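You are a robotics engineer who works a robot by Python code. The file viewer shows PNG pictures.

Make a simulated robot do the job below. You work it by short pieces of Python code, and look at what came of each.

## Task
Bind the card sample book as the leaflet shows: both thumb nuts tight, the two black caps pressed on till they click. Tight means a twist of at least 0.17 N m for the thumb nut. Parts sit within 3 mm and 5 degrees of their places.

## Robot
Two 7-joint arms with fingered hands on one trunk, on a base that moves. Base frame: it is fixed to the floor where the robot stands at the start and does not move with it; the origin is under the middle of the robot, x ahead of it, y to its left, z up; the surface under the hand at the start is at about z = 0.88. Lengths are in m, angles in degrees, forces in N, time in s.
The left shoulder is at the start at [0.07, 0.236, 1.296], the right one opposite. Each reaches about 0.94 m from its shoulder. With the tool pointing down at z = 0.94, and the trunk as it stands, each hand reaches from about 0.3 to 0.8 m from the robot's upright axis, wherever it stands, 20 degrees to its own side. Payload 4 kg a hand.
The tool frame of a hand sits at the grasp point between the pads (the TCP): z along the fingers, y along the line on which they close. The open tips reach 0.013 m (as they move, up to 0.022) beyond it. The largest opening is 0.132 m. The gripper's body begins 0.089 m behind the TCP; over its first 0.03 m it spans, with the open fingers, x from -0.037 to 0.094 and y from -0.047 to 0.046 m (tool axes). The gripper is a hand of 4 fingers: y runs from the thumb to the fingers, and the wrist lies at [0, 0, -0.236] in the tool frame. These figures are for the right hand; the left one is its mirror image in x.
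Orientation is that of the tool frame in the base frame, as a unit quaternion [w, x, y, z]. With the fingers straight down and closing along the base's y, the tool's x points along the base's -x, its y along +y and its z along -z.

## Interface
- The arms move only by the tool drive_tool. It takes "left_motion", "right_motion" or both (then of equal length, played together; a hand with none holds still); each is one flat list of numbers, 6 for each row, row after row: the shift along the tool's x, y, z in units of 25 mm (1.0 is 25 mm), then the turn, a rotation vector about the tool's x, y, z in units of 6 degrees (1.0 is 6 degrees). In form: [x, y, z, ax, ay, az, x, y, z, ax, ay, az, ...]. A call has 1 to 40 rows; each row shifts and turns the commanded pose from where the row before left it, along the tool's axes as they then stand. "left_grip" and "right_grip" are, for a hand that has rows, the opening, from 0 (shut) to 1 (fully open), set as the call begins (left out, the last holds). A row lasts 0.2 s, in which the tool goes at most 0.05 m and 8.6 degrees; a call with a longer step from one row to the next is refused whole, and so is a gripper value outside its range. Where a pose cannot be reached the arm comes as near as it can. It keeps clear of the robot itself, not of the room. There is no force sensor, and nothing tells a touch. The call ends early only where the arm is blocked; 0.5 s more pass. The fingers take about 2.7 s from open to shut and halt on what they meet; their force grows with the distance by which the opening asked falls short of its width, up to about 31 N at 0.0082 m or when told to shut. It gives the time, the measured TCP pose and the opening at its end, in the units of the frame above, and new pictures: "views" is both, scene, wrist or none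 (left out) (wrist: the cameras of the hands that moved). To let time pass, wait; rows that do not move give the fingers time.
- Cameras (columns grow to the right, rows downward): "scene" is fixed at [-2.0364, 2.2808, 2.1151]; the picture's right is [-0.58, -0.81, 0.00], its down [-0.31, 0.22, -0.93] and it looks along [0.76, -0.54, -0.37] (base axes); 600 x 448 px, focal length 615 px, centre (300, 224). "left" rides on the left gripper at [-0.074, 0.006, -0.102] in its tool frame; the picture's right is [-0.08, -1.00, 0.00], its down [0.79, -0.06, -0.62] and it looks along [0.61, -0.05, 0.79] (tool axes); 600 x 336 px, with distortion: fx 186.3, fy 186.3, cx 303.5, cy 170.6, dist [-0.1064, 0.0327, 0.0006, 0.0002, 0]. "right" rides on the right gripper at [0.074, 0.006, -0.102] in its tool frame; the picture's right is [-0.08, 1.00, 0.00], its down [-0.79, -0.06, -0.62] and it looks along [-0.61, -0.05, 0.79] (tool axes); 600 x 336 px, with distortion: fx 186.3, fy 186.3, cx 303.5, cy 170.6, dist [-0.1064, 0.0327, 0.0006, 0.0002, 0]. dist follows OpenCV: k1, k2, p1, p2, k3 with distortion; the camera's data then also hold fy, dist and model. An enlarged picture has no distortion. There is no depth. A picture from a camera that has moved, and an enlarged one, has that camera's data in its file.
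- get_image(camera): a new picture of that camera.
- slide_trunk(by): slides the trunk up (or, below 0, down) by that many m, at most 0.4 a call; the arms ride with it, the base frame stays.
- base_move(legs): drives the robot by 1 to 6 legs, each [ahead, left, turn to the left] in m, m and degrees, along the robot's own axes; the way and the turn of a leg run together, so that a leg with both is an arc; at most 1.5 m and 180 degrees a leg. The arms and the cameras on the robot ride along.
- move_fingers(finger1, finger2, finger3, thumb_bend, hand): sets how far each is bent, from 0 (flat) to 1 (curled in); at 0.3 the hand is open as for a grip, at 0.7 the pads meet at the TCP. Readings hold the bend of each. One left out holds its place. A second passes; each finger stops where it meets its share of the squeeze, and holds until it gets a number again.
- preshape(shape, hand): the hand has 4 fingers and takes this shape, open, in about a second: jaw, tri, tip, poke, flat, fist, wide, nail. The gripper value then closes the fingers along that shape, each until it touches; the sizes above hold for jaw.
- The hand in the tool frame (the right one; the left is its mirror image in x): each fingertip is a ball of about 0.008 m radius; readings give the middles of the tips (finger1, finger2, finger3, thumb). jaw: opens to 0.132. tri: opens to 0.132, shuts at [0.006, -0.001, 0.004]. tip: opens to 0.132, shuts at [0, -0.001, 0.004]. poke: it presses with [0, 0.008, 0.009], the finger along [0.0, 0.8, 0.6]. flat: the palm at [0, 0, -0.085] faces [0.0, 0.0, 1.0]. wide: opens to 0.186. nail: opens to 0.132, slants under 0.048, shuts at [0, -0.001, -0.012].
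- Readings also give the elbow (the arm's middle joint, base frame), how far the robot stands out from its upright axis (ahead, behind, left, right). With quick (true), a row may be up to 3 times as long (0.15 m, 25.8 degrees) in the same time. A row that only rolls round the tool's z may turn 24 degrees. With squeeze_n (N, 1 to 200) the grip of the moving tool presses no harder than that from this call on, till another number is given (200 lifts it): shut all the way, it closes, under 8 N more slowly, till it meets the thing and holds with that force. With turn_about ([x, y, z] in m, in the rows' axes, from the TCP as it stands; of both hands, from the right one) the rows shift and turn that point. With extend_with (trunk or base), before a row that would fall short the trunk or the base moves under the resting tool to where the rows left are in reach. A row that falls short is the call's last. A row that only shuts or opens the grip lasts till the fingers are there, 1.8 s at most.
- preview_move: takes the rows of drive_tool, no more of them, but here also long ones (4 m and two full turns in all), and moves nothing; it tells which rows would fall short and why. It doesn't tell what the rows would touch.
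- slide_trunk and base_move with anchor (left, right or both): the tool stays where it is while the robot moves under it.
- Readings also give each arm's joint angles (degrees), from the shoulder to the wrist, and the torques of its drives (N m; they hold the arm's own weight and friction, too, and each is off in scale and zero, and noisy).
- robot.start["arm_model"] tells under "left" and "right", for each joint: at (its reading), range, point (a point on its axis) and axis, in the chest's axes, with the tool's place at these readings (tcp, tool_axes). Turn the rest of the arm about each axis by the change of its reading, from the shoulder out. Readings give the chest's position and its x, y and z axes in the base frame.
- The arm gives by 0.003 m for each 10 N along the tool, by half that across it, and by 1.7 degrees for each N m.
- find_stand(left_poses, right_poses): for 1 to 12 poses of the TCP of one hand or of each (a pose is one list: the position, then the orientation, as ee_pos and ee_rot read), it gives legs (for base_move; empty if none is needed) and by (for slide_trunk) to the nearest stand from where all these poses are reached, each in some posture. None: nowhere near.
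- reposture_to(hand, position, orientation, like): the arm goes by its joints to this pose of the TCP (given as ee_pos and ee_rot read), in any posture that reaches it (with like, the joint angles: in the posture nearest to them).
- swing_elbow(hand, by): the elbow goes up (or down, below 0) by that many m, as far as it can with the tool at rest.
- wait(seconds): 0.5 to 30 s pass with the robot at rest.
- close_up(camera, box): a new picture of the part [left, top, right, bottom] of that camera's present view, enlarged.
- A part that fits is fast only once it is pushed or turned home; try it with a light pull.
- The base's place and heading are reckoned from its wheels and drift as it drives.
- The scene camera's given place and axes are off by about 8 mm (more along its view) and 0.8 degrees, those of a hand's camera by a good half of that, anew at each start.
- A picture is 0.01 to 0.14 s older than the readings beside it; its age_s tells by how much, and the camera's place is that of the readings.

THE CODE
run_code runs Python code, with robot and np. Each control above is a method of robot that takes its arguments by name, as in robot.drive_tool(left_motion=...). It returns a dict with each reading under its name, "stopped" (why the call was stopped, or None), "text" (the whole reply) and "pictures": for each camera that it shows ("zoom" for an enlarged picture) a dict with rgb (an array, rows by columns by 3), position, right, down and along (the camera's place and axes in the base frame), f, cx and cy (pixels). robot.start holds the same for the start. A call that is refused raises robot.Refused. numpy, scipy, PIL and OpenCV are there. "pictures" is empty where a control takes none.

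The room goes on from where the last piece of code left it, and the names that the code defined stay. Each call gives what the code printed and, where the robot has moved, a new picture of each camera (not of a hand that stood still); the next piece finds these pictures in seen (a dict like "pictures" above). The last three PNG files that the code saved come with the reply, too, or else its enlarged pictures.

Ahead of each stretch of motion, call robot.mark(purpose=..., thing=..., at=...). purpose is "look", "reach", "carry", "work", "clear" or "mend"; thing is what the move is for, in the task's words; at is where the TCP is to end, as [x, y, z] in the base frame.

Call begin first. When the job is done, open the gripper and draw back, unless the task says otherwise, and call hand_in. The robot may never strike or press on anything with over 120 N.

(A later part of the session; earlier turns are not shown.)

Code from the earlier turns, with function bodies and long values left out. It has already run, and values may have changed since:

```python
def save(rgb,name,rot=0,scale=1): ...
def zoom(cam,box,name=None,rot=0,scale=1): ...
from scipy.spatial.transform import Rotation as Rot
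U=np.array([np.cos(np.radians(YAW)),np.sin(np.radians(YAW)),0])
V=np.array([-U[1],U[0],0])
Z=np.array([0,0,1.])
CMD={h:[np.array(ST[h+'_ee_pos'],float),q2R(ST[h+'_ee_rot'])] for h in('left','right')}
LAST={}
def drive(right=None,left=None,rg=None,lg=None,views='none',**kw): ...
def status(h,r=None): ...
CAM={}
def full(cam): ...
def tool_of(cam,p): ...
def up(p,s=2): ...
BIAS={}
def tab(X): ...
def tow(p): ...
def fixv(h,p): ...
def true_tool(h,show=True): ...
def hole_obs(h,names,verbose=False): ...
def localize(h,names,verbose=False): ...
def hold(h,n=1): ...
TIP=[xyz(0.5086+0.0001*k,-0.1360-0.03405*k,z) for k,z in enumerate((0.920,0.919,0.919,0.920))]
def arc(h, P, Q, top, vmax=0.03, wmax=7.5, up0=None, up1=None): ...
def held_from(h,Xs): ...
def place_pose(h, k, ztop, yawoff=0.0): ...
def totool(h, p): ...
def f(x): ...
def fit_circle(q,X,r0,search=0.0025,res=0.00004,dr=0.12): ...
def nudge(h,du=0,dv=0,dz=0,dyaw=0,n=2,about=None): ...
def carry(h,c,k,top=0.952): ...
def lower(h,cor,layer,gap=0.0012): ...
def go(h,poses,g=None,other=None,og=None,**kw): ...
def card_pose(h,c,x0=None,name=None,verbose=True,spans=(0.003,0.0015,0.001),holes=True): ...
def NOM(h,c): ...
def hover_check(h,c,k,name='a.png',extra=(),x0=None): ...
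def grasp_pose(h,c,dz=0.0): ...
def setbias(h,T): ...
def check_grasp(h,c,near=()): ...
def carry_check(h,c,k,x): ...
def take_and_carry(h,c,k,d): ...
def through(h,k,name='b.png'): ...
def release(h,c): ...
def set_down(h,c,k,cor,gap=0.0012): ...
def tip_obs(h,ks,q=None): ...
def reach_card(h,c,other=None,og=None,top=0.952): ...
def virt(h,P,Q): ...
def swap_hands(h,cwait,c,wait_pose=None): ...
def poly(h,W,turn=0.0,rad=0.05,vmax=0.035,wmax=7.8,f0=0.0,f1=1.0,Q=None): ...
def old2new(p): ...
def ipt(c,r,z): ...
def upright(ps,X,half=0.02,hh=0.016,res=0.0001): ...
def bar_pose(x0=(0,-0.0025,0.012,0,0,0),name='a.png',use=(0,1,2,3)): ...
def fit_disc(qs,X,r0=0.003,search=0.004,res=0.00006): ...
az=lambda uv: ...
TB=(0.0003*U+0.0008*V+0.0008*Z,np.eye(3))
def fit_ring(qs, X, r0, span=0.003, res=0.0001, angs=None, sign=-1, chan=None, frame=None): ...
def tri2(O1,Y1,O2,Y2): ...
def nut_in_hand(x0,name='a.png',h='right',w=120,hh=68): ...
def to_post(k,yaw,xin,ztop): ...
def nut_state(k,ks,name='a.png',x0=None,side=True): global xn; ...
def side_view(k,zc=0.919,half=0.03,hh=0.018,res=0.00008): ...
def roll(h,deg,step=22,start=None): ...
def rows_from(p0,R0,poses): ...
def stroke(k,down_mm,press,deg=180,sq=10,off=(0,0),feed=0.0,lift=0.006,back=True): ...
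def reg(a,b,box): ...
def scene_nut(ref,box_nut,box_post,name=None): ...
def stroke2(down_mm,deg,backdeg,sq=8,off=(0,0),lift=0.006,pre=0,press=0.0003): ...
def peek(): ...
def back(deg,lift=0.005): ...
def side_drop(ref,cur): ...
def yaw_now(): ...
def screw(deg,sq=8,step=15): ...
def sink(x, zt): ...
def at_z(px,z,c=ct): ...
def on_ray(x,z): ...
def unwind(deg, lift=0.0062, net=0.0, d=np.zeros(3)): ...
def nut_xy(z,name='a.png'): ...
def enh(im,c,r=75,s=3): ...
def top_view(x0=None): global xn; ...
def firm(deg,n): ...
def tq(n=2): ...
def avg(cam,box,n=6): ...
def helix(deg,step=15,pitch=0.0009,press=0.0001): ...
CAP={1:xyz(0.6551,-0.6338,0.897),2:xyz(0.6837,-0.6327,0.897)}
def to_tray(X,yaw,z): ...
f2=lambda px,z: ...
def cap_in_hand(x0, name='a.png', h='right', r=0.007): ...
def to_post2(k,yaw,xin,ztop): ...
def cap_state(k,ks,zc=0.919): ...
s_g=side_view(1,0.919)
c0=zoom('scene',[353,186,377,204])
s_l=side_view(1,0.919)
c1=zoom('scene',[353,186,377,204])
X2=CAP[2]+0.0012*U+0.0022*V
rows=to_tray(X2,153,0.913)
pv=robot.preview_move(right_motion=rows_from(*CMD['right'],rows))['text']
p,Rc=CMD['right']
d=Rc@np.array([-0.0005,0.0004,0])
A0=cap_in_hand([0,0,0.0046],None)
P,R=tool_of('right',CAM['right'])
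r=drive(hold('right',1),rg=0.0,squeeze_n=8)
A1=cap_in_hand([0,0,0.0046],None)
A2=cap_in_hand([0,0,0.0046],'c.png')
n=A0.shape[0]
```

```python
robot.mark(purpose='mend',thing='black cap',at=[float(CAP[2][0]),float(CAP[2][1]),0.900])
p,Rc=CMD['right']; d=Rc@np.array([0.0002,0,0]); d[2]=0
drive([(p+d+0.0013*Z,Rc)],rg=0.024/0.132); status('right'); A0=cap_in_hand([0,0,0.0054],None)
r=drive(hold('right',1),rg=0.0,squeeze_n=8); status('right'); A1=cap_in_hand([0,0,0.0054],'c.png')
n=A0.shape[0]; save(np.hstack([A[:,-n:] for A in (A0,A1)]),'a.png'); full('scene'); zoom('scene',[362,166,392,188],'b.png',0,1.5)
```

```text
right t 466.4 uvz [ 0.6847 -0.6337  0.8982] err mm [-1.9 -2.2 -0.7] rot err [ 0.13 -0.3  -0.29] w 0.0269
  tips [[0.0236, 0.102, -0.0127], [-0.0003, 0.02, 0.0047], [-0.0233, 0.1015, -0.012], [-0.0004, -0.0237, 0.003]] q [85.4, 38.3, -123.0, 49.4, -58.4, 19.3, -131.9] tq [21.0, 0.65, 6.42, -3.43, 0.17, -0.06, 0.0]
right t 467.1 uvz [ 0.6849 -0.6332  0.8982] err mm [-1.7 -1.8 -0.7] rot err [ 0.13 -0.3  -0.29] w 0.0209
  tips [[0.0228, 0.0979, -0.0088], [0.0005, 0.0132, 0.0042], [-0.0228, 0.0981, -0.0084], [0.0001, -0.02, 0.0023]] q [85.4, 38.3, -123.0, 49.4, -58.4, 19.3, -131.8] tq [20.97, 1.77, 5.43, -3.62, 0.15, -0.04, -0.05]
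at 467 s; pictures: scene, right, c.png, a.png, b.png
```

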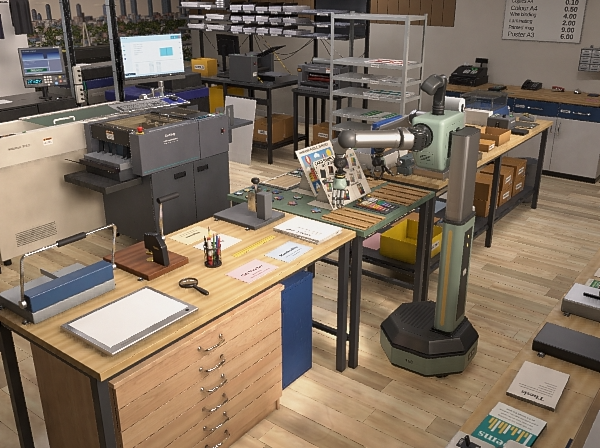

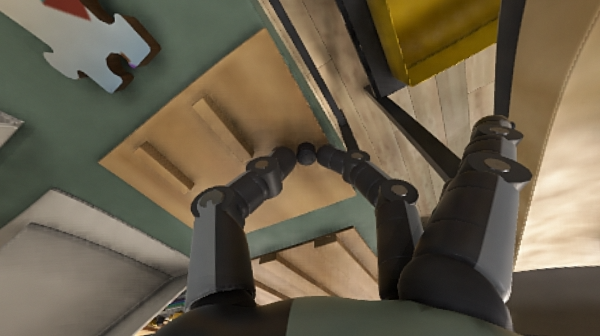

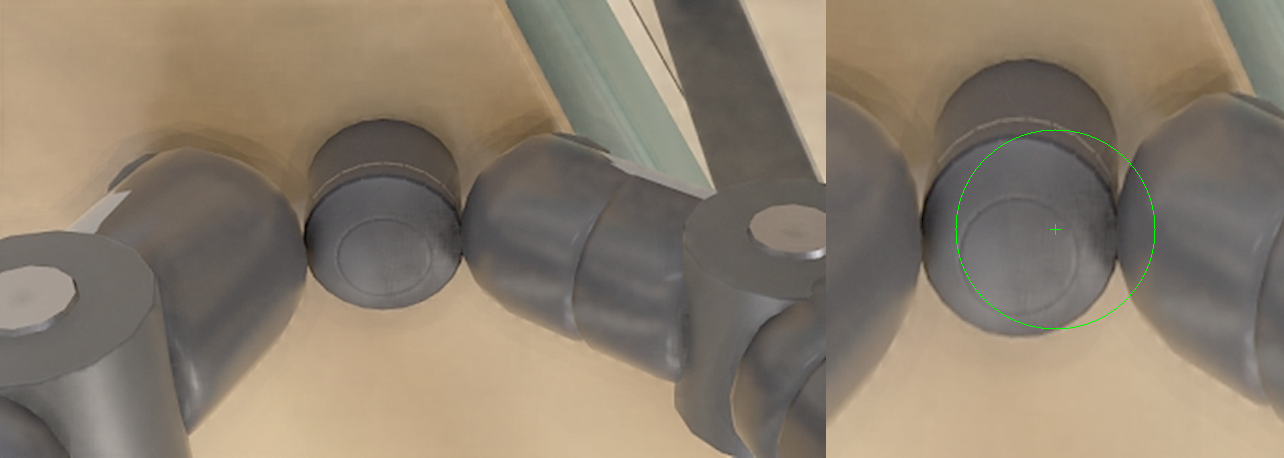

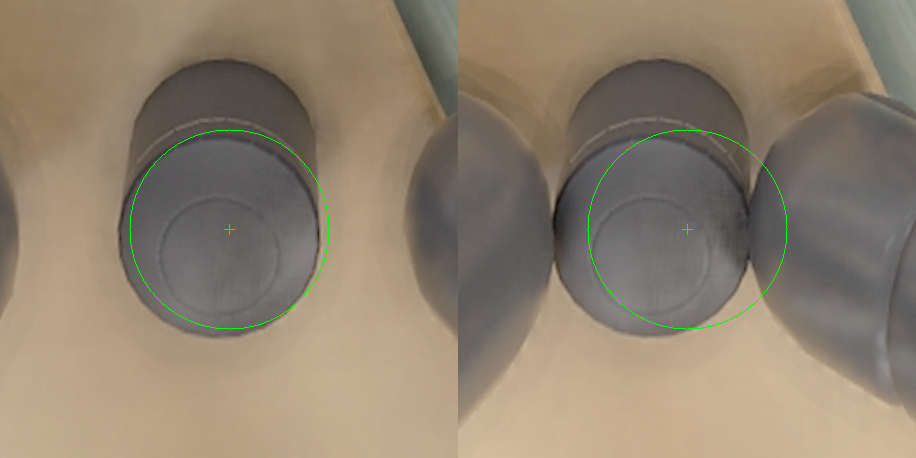

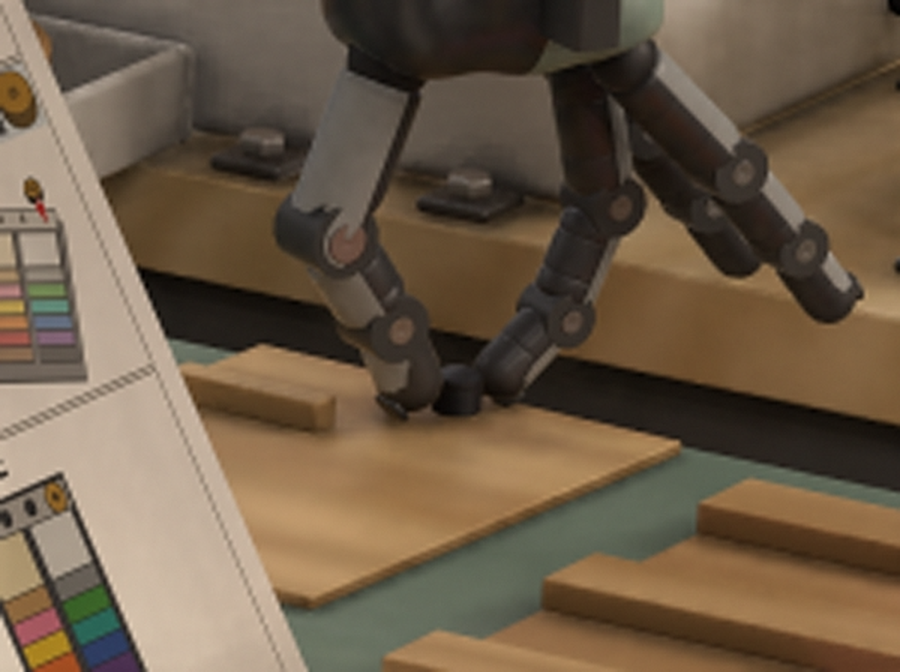

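```python
p,Rc=CMD['right']
drive([(p+0.0010*Z,Rc),(p+0.0012*Z,Rc),(p+0.0012*Z,Rc)],rg=0.0,squeeze_n=8); status('right'); A1=cap_in_hand([0,0,0.005],'c.png')
full('scene'); zoom('scene',[362,166,392,188],'b.png',0,1.5)
```

```text
right t 468.5 uvz [ 0.6853 -0.6324  0.9007] err mm [-1.2 -1.   0.6] rot err [ 0.13 -0.3  -0.29] w 0.0113
  tips [[0.0232, 0.089, -0.0011], [0.0001, 0.0094, 0.0049], [-0.0229, 0.0889, -0.0005], [-0.0002, -0.0167, 0.0035]] q [85.6, 38.3, -123.0, 49.5, -58.6, 19.3, -131.8] tq [21.15, 1.14, 6.06, -3.76, 0.16, 0.03, -0.12]
at 469 s; pictures: scene, c.png, b.png
```

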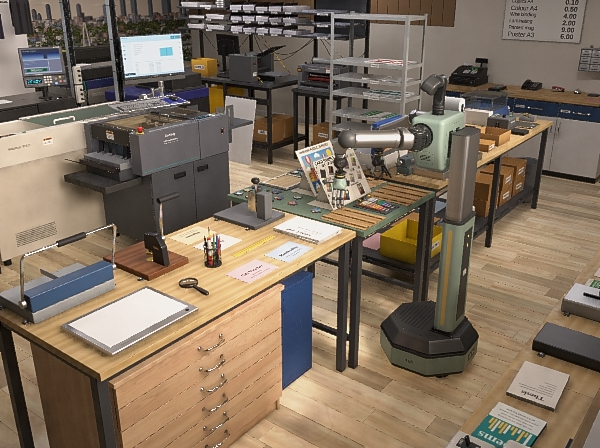

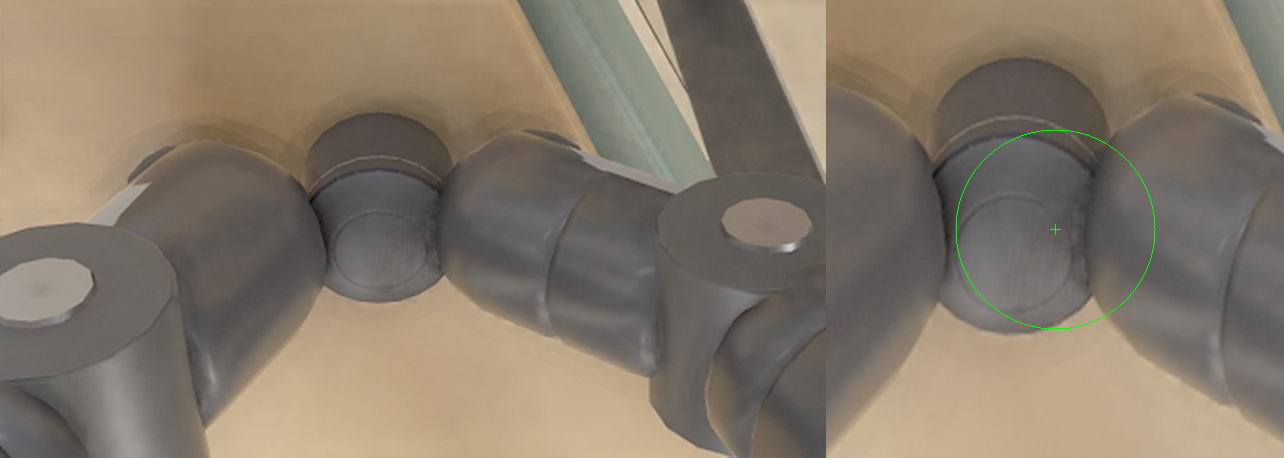

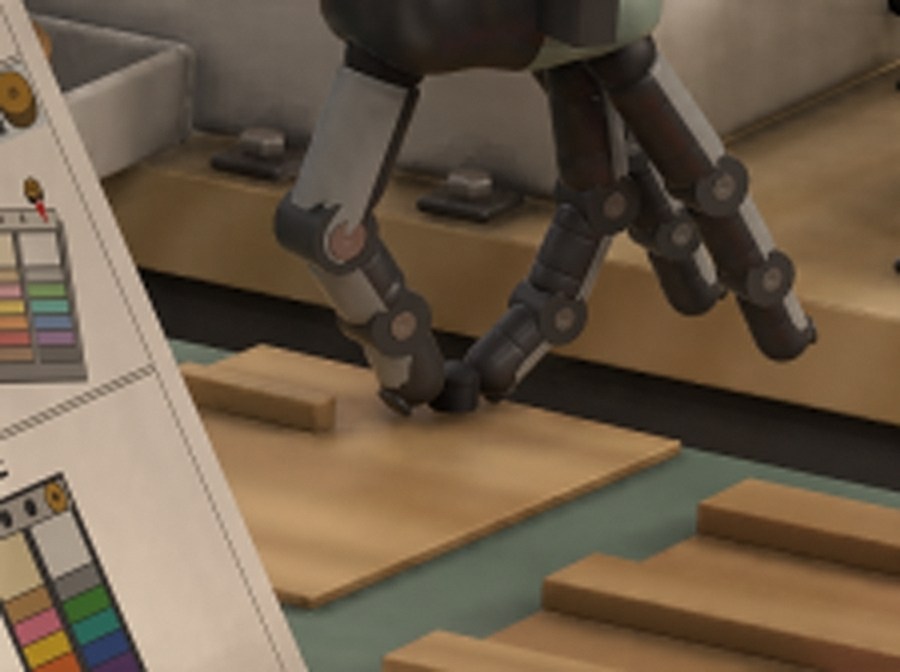

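```python
xc=np.array([0.0,-0.0028,0.0046])
BIAS['right']=(-0.0003*U+0.0019*V+0.0000*Z,Rot.from_rotvec(np.radians(-0.35)*V).as_matrix())
robot.mark(purpose='carry',thing='black cap',at=[float(TIP[2][0]),float(TIP[2][1]),0.927])
rows=to_post2(2,90,xc,0.9308); print(len(rows)); print(np.array([tab(p) for p,_ in rows]).round(3).tolist())
pv=robot.preview_move(right_motion=rows_from(*CMD['right'],rows))['text']; print(pv[:200])
if pv.startswith('every row'):
    drive(rows); status('right'); sc2=cap_state(2,[])
```

```text
22
[[0.684, -0.632, 0.903], [0.684, -0.632, 0.911], [0.684, -0.632, 0.926], [0.681, -0.63, 0.945], [0.663, -0.62, 0.958], [0.636, -0.604, 0.958], [0.604, -0.586, 0.958], [0.571, -0.568, 0.958], [0.542, -0.544, 0.958], [0.52, -0.514, 0.958], [0.508, -0.479, 0.958], [0.504, -0.442, 0.958], [0.504, -0.405, 0.958], [0.505, -0.367, 0.958], [0.505, -0.33, 0.958], [0.505, -0.293, 0.958], [0.506, -0.262, 0.958], [0.506, -0.236, 0.958], [0.506, -0.217, 0.957], [0.506, -0.207, 0.947], [0.506, -0.206, 0.938], [0.506, -0.206, 0.935]]
every row is in reach
right fingertips at the last pose, as now bent (base frame): [[0.467, -0.104, 0.936], [0.537, -0.06, 0.93], [0.454, -0.06, 0.936], [0.562, -0.053, 0.932]]
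right t 473.8 uvz [ 0.509  -0.2069  0.9351] err mm [ 0.3 -1.  -0.3] rot err [ 0.2  -0.05 -0.35] w 0.0113
  tips [[0.0229, 0.0777, 0.0045], [0.0001, 0.0094, 0.0049], [-0.0224, 0.0781, 0.0027], [-0.0002, -0.0167, 0.0035]] q [89.2, 12.1, -111.5, 96.1, -68.3, -3.0, -3.3] tq [19.61, 0.04, 9.09, 0.15, 0.28, 0.08, -0.09]
at 474 s; pictures: scene, right, a.png, b.png, c.png
```

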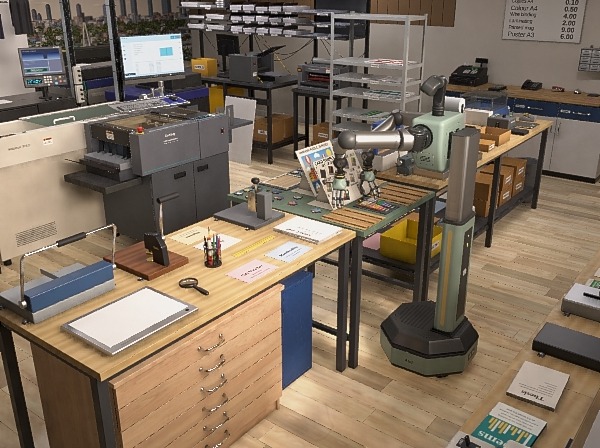

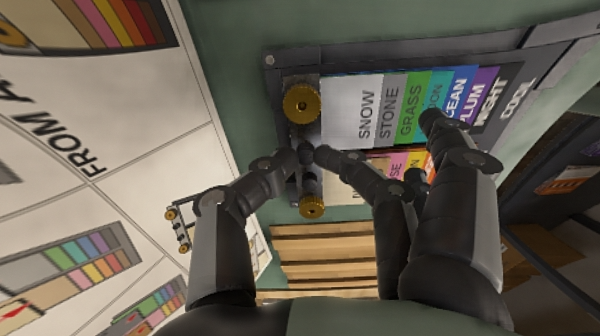

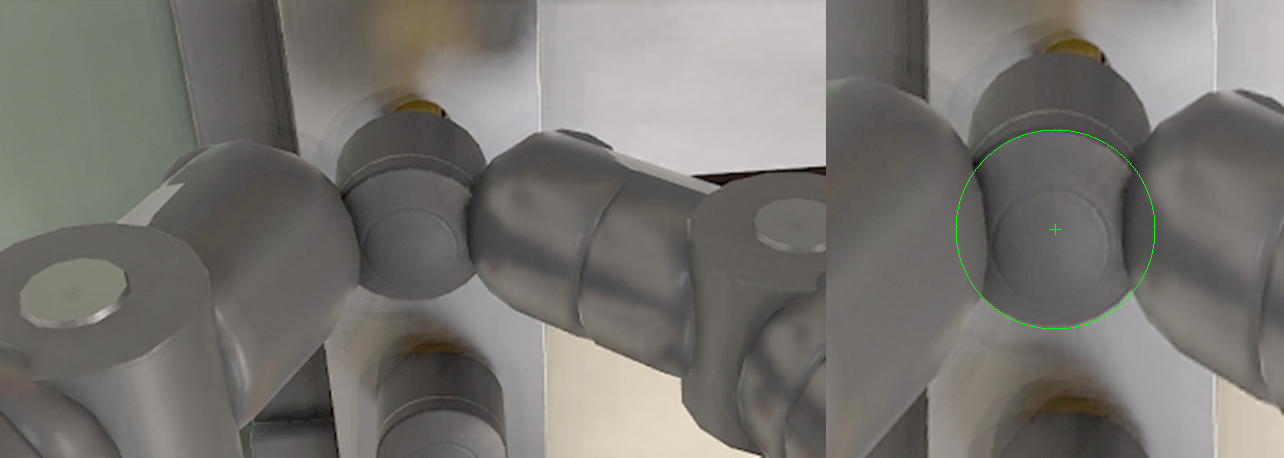

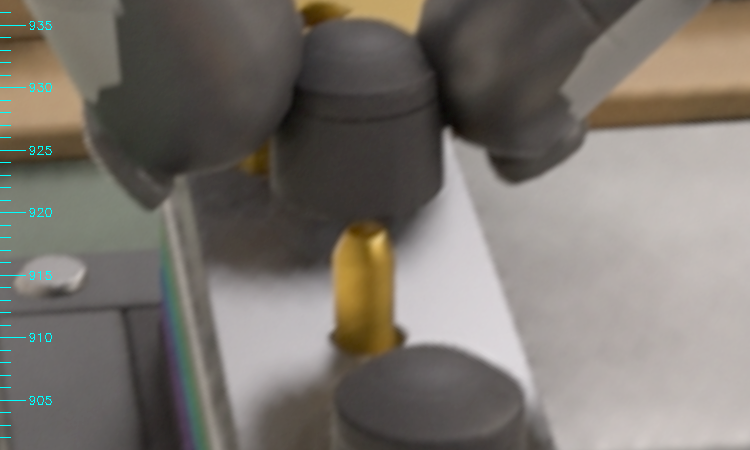

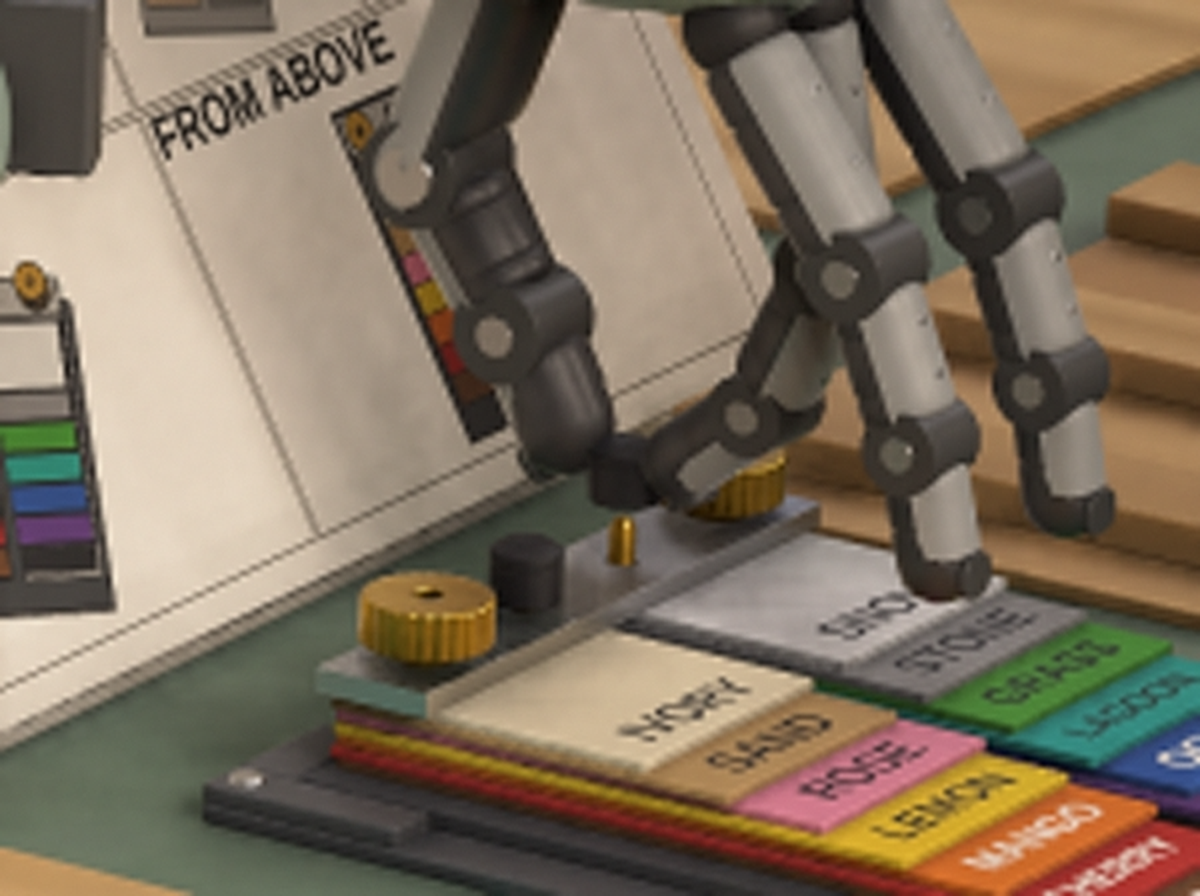

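```python
p,Rc=CMD['right']; d=-0.0004*U+0.0008*V
drive([(p+d-0.0005*Z,Rc),(p+d-0.002*Z,Rc),(p+d-0.005*Z,Rc),(p+d-0.008*Z,Rc),(p+d-0.0098*Z,Rc)]); status('right'); sc3=cap_state(2,[])
```

```text
right t 475.2 uvz [ 0.5087 -0.2061  0.9267] err mm [ 0.4 -1.   1.1] rot err [ 0.11 -0.12 -0.35] w 0.0113
  tips [[0.0229, 0.0777, 0.0045], [0.0001, 0.0094, 0.0049], [-0.0224, 0.0781, 0.0027], [-0.0002, -0.0167, 0.0035]] q [88.2, 11.6, -112.0, 95.1, -67.7, -3.8, -3.7] tq [18.54, 0.09, 9.43, 0.06, 0.14, 0.21, -0.1]
at 476 s; pictures: scene, right, a.png, b.png, c.png
```

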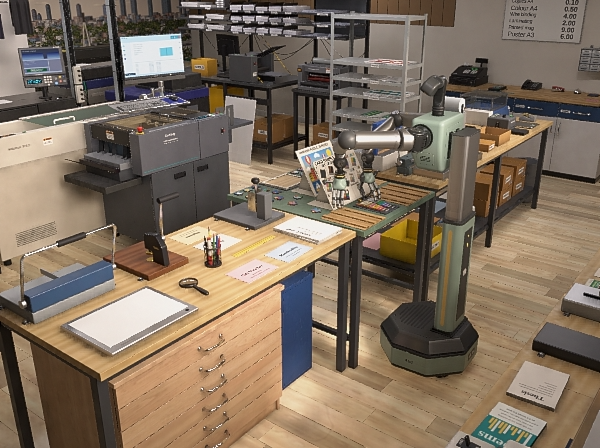

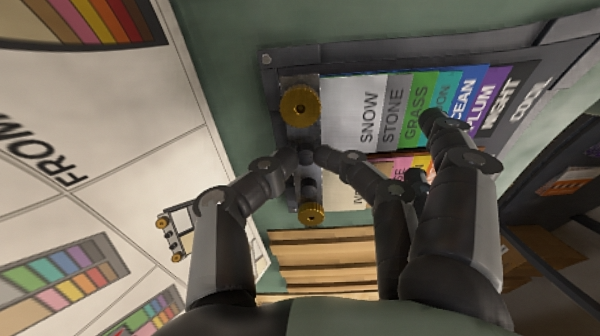

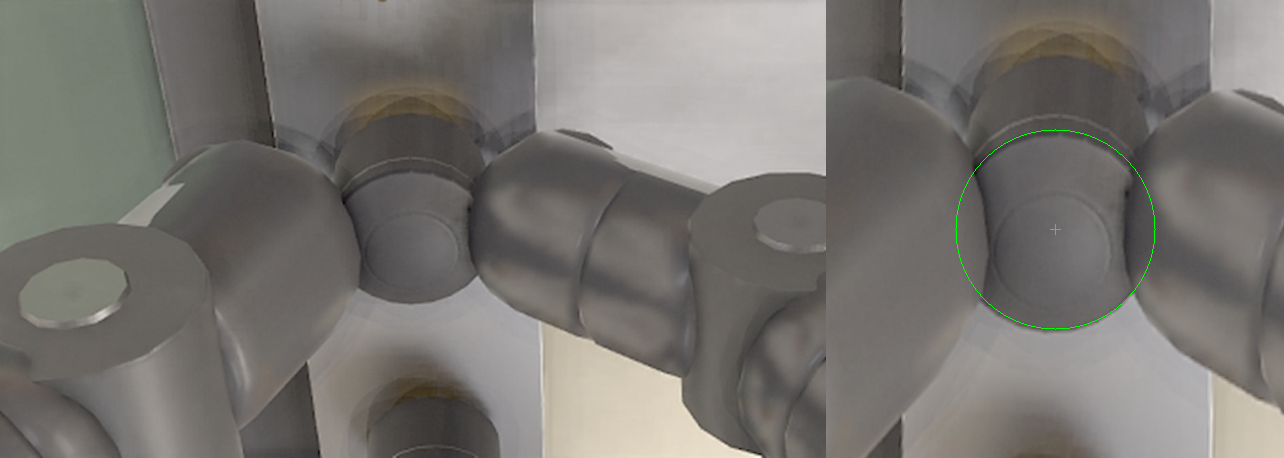

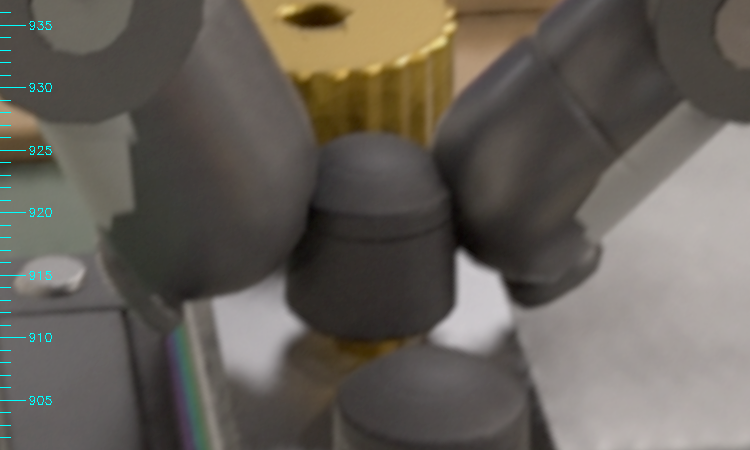

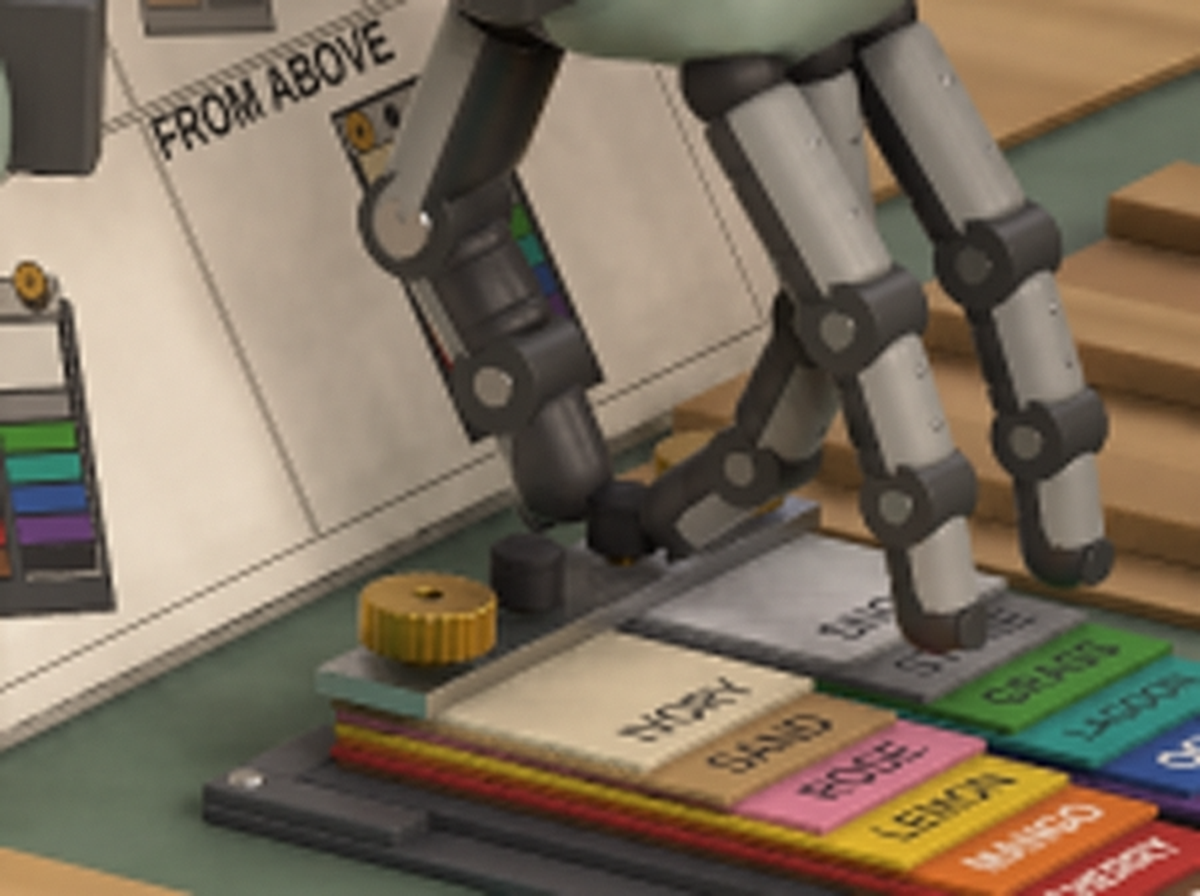

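```python
robot.mark(purpose='work',thing='black cap',at=[float(TIP[2][0]),float(TIP[2][1]),0.934])
p,Rc=CMD['right']; d=0.0026*U
drive(hold('right',1),rg=0.024/0.132)
drive([(p+d*0.6+0.006*Z,Rc),(p+d+0.0115*Z,Rc),(p+d+0.0135*Z,Rc)]); s_open2=side_view(2,0.922)
drive(hold('right',1),rg=0.0,squeeze_n=31); status('right')
s_shut2=side_view(2,0.922); save(np.hstack([s_open2[:,:600],s_shut2[:,:600]]),'b.png'); full('scene'); zoom('scene',[353,186,377,204],'c.png',0,2)
```

```text
right t 479.7 uvz [ 0.5118 -0.2056  0.9387] err mm [ 0.9 -0.5 -0.4] rot err [ 0.2  -0.05 -0.35] w 0.0
  tips [[0.0231, 0.0999, -0.0101], [-0.0006, 0.0046, 0.0048], [-0.0223, 0.0998, -0.0096], [-0.0005, -0.0082, 0.0031]] q [89.4, 12.0, -111.1, 95.7, -68.7, -2.7, -3.4] tq [19.07, 0.18, 9.93, 0.05, 0.18, 0.14, -0.06]
at 480 s; pictures: scene, right, b.png, c.png
```

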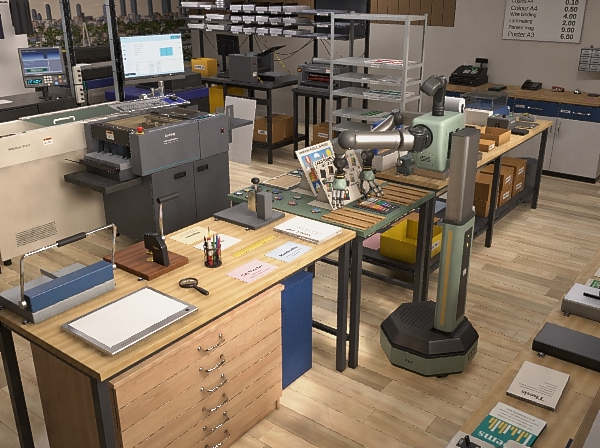

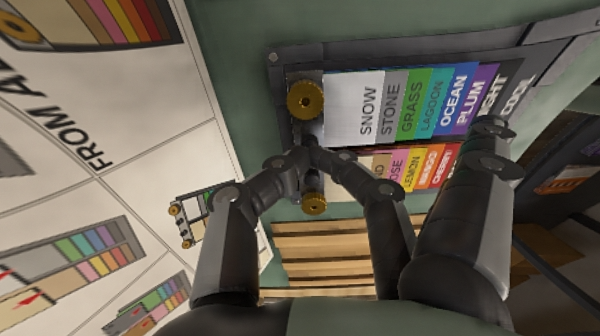

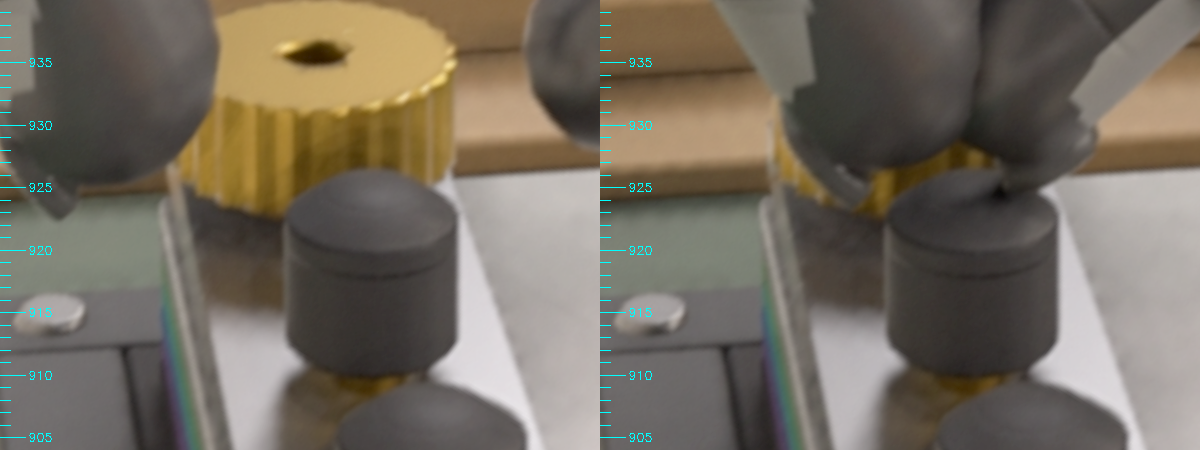

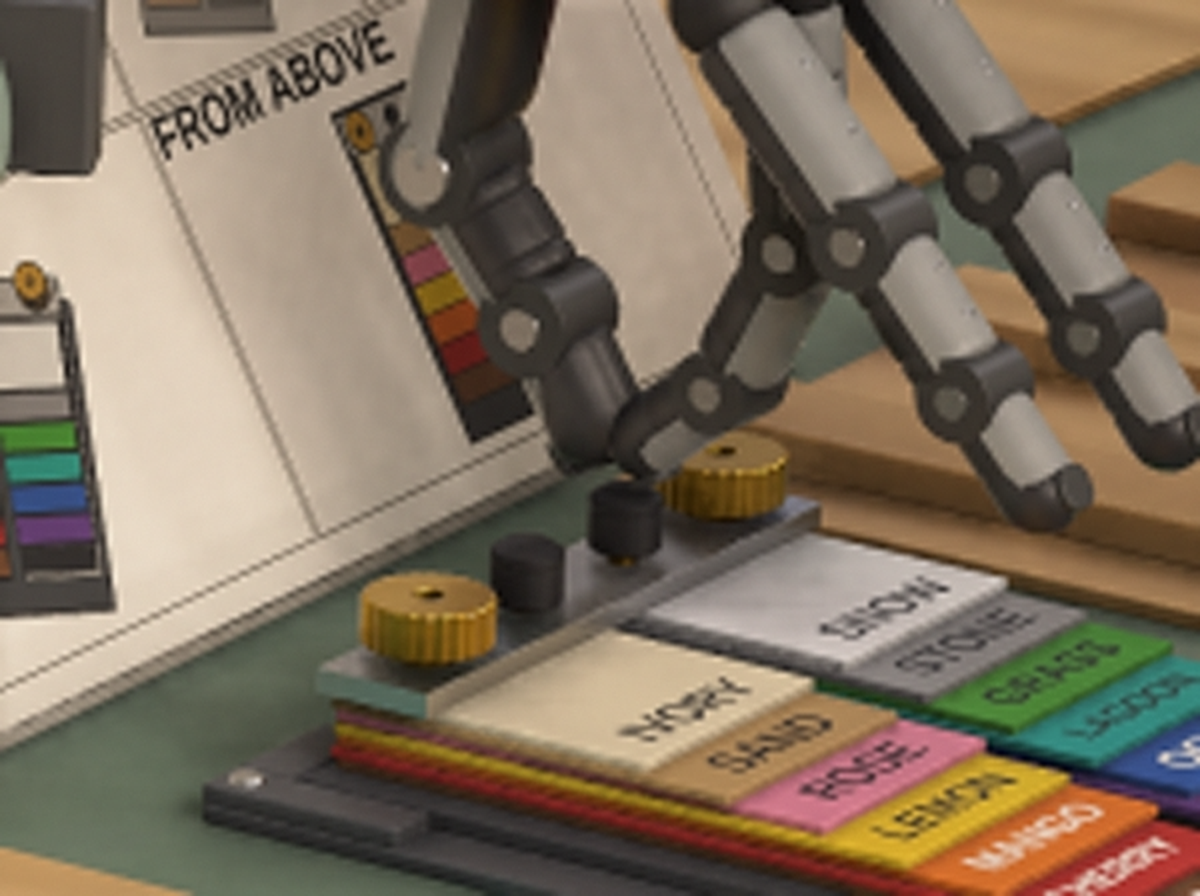

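```python
p,Rc=CMD['right']; tq0=np.array(LAST['right_joint torques']); d=-0.0006*U
drive([(p+d-z*Z,Rc) for z in (0.0015,0.004,0.007,0.010,0.013,0.015,0.016)]); status('right'); print((np.array(LAST['right_joint torques'])-tq0).round(2))
s_p3=side_view(2,0.922)
p,Rc=CMD['right']; drive([(p+z*Z,Rc) for z in (0.005,0.011,0.0155)]); drive(hold('right',1),rg=0.022/0.132,squeeze_n=8); status('right')
s_h2=side_view(2,0.922); save(np.hstack([s[:,:550] for s in (s_open2,s_p3,s_h2)]),'b.png'); full('scene'); zoom('scene',[353,186,377,204],'c.png',0,2); A=cap_in_hand([0,0,0.0175])
```

```text
right t 481.6 uvz [ 0.5108 -0.205   0.9339] err mm [ 0.5  0.1 10.8] rot err [ 0.16 -0.37 -0.1 ] w 0.0
  tips [[0.0228, 0.0801, 0.0027], [0.0001, 0.0035, 0.003], [-0.0234, 0.0779, 0.0028], [-0.0004, -0.0075, 0.002]] q [88.7, 11.7, -111.4, 94.7, -68.3, -3.0, -4.2] tq [10.4, -0.84, 2.57, -2.42, 1.38, -0.85, -0.11]
[-8.67 -1.02 -7.36 -2.47  1.2  -0.99 -0.05]
right t 484.0 uvz [ 0.5098 -0.2059  0.9394] err mm [-0.5 -0.8  0.8] rot err [ 0.11 -0.12 -0.26] w 0.0217
  tips [[0.0227, 0.1028, -0.0125], [0.0009, 0.0185, 0.0054], [-0.022, 0.1013, -0.0106], [0.0004, -0.021, 0.0023]] q [89.3, 12.0, -110.9, 95.8, -69.0, -2.8, -3.4] tq [18.81, 0.05, 9.71, -0.37, 0.13, 0.08, -0.09]
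at 484 s; pictures: scene, right, b.png, c.png, a.png
```

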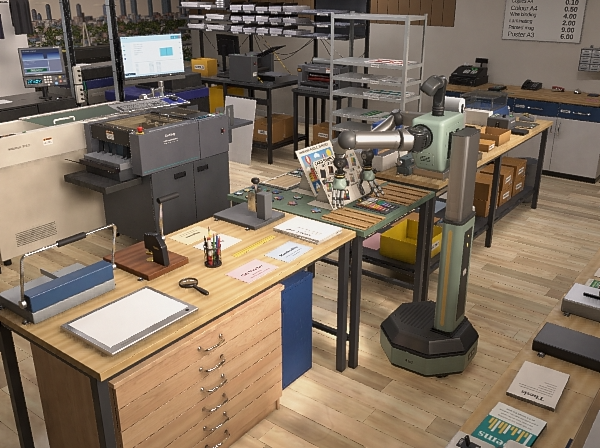

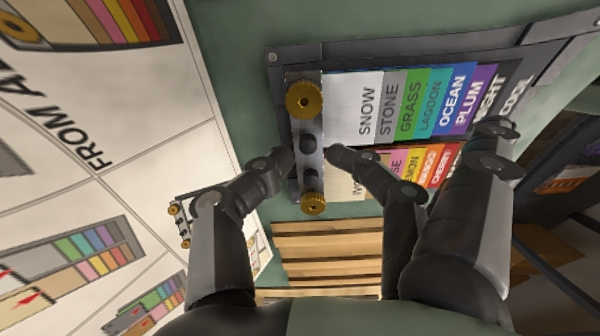

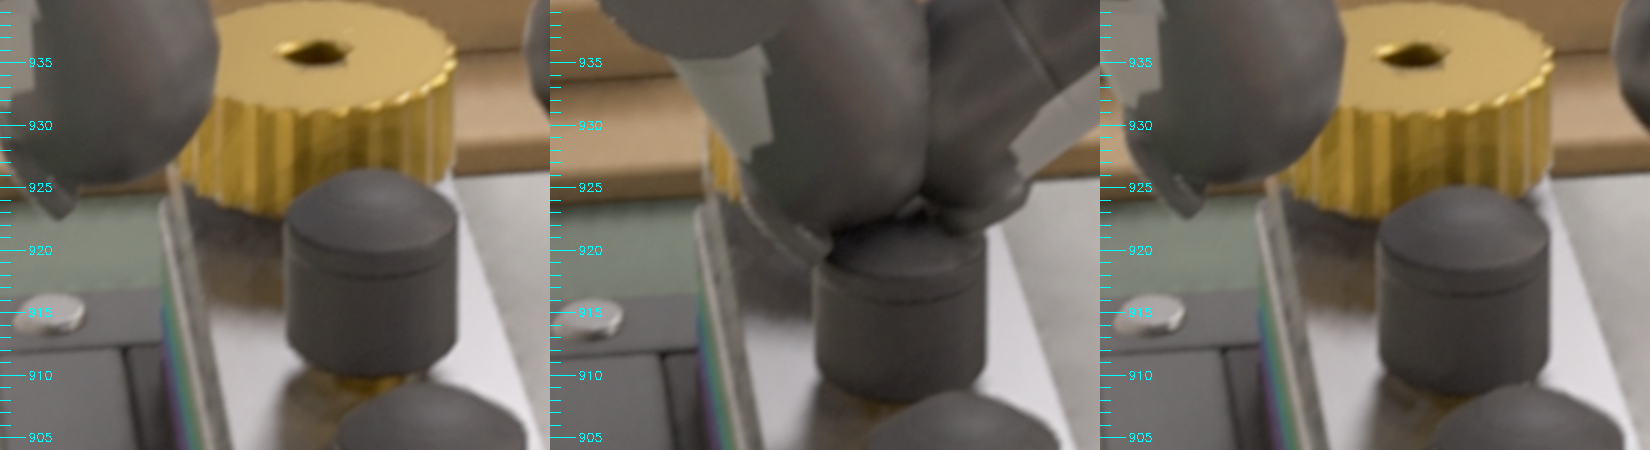

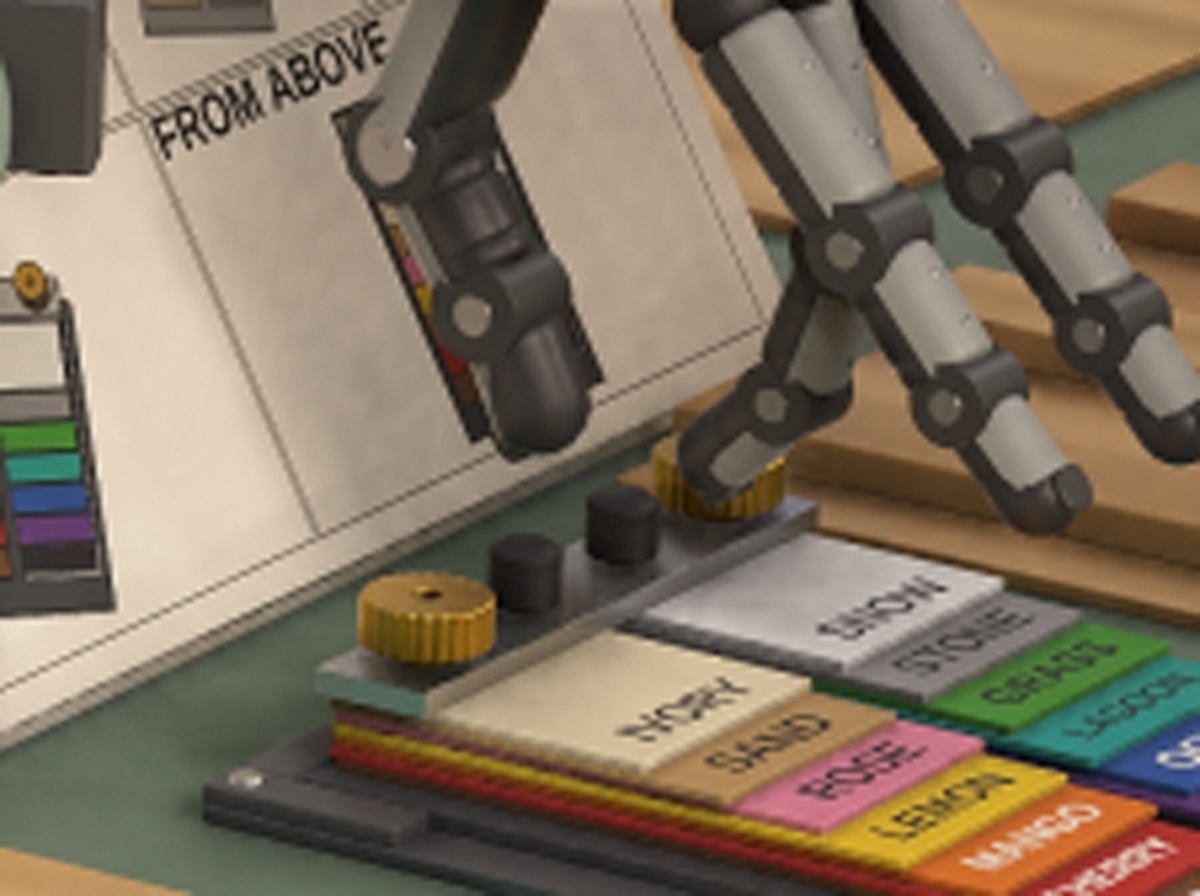

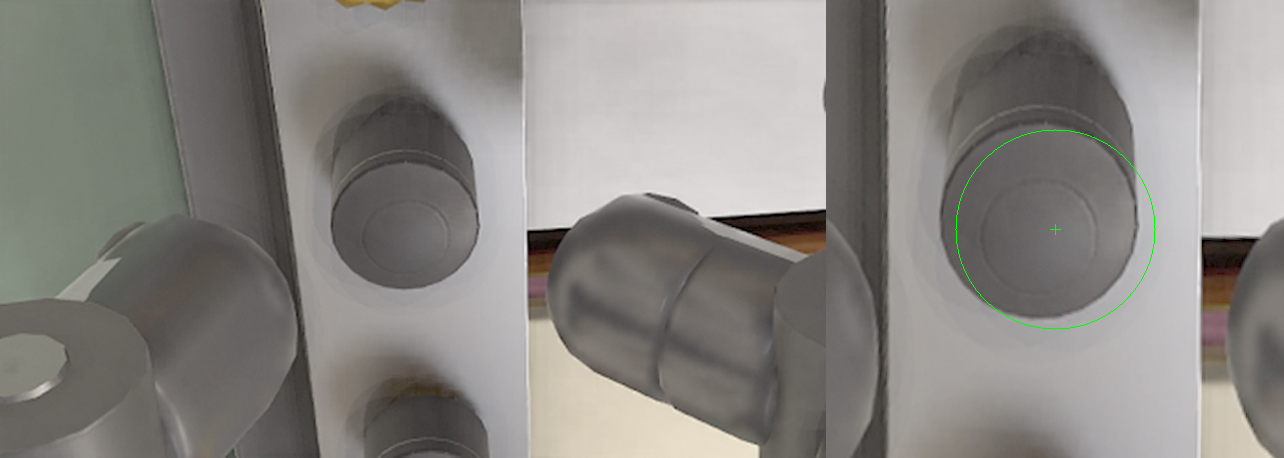

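```python
p,Rc=CMD['right']; d=0.0013*U-0.0002*V
drive([(p+d-z*Z,Rc) for z in (0.005,0.011,0.0140)]); A0=cap_in_hand([0,0,0.004],None)
r=drive(hold('right',1),rg=0.0,squeeze_n=8); status('right'); s_g=side_view(2,0.919); A1=cap_in_hand([0,0,0.004],None); full('scene'); c0=zoom('scene',[353,186,377,204])
drive(nudge('right',dz=0.0035,n=2)); status('right'); s_l=side_view(2,0.919); A2=cap_in_hand([0,0,0.004],None); full('scene'); c1=zoom('scene',[353,186,377,204])
n=A0.shape[0]; save(np.hstack([A[:,-n:] for A in (A0,A1,A2)]),'a.png'); save(np.hstack([s_g[:,:600],s_l[:,:600]]),'b.png')
save(np.hstack([up(c,2)[420:896,150:850] for c in (c0,c1)]),'c.png')
```

```text
right t 486.0 uvz [ 0.5108 -0.206   0.925 ] err mm [-0.8 -0.6  0.4] rot err [ 0.11 -0.12 -0.26] w 0.0106
  tips [[0.023, 0.1004, -0.0105], [-0.0002, 0.0117, 0.0042], [-0.0229, 0.0959, -0.0058], [0.0002, -0.0151, 0.0033]] q [87.8, 11.6, -111.7, 94.3, -67.9, -3.7, -4.4] tq [19.25, 0.34, 9.74, -0.5, 0.31, -0.08, -0.09]
right t 486.9 uvz [ 0.5119 -0.2051  0.9271] err mm [ 0.3  0.2 -1. ] rot err [ 0.11 -0.12 -0.26] w 0.0093
  tips [[0.0239, 0.0848, -0.0002], [0.0005, 0.0125, 0.0061], [-0.0228, 0.0862, 0.0006], [0.0, -0.0142, 0.0029]] q [88.0, 11.6, -111.6, 94.5, -68.1, -3.6, -4.3] tq [21.94, 0.39, 11.09, 0.16, 0.26, -0.1, -0.05]
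at 487 s; pictures: scene, right, a.png, b.png, c.png
```

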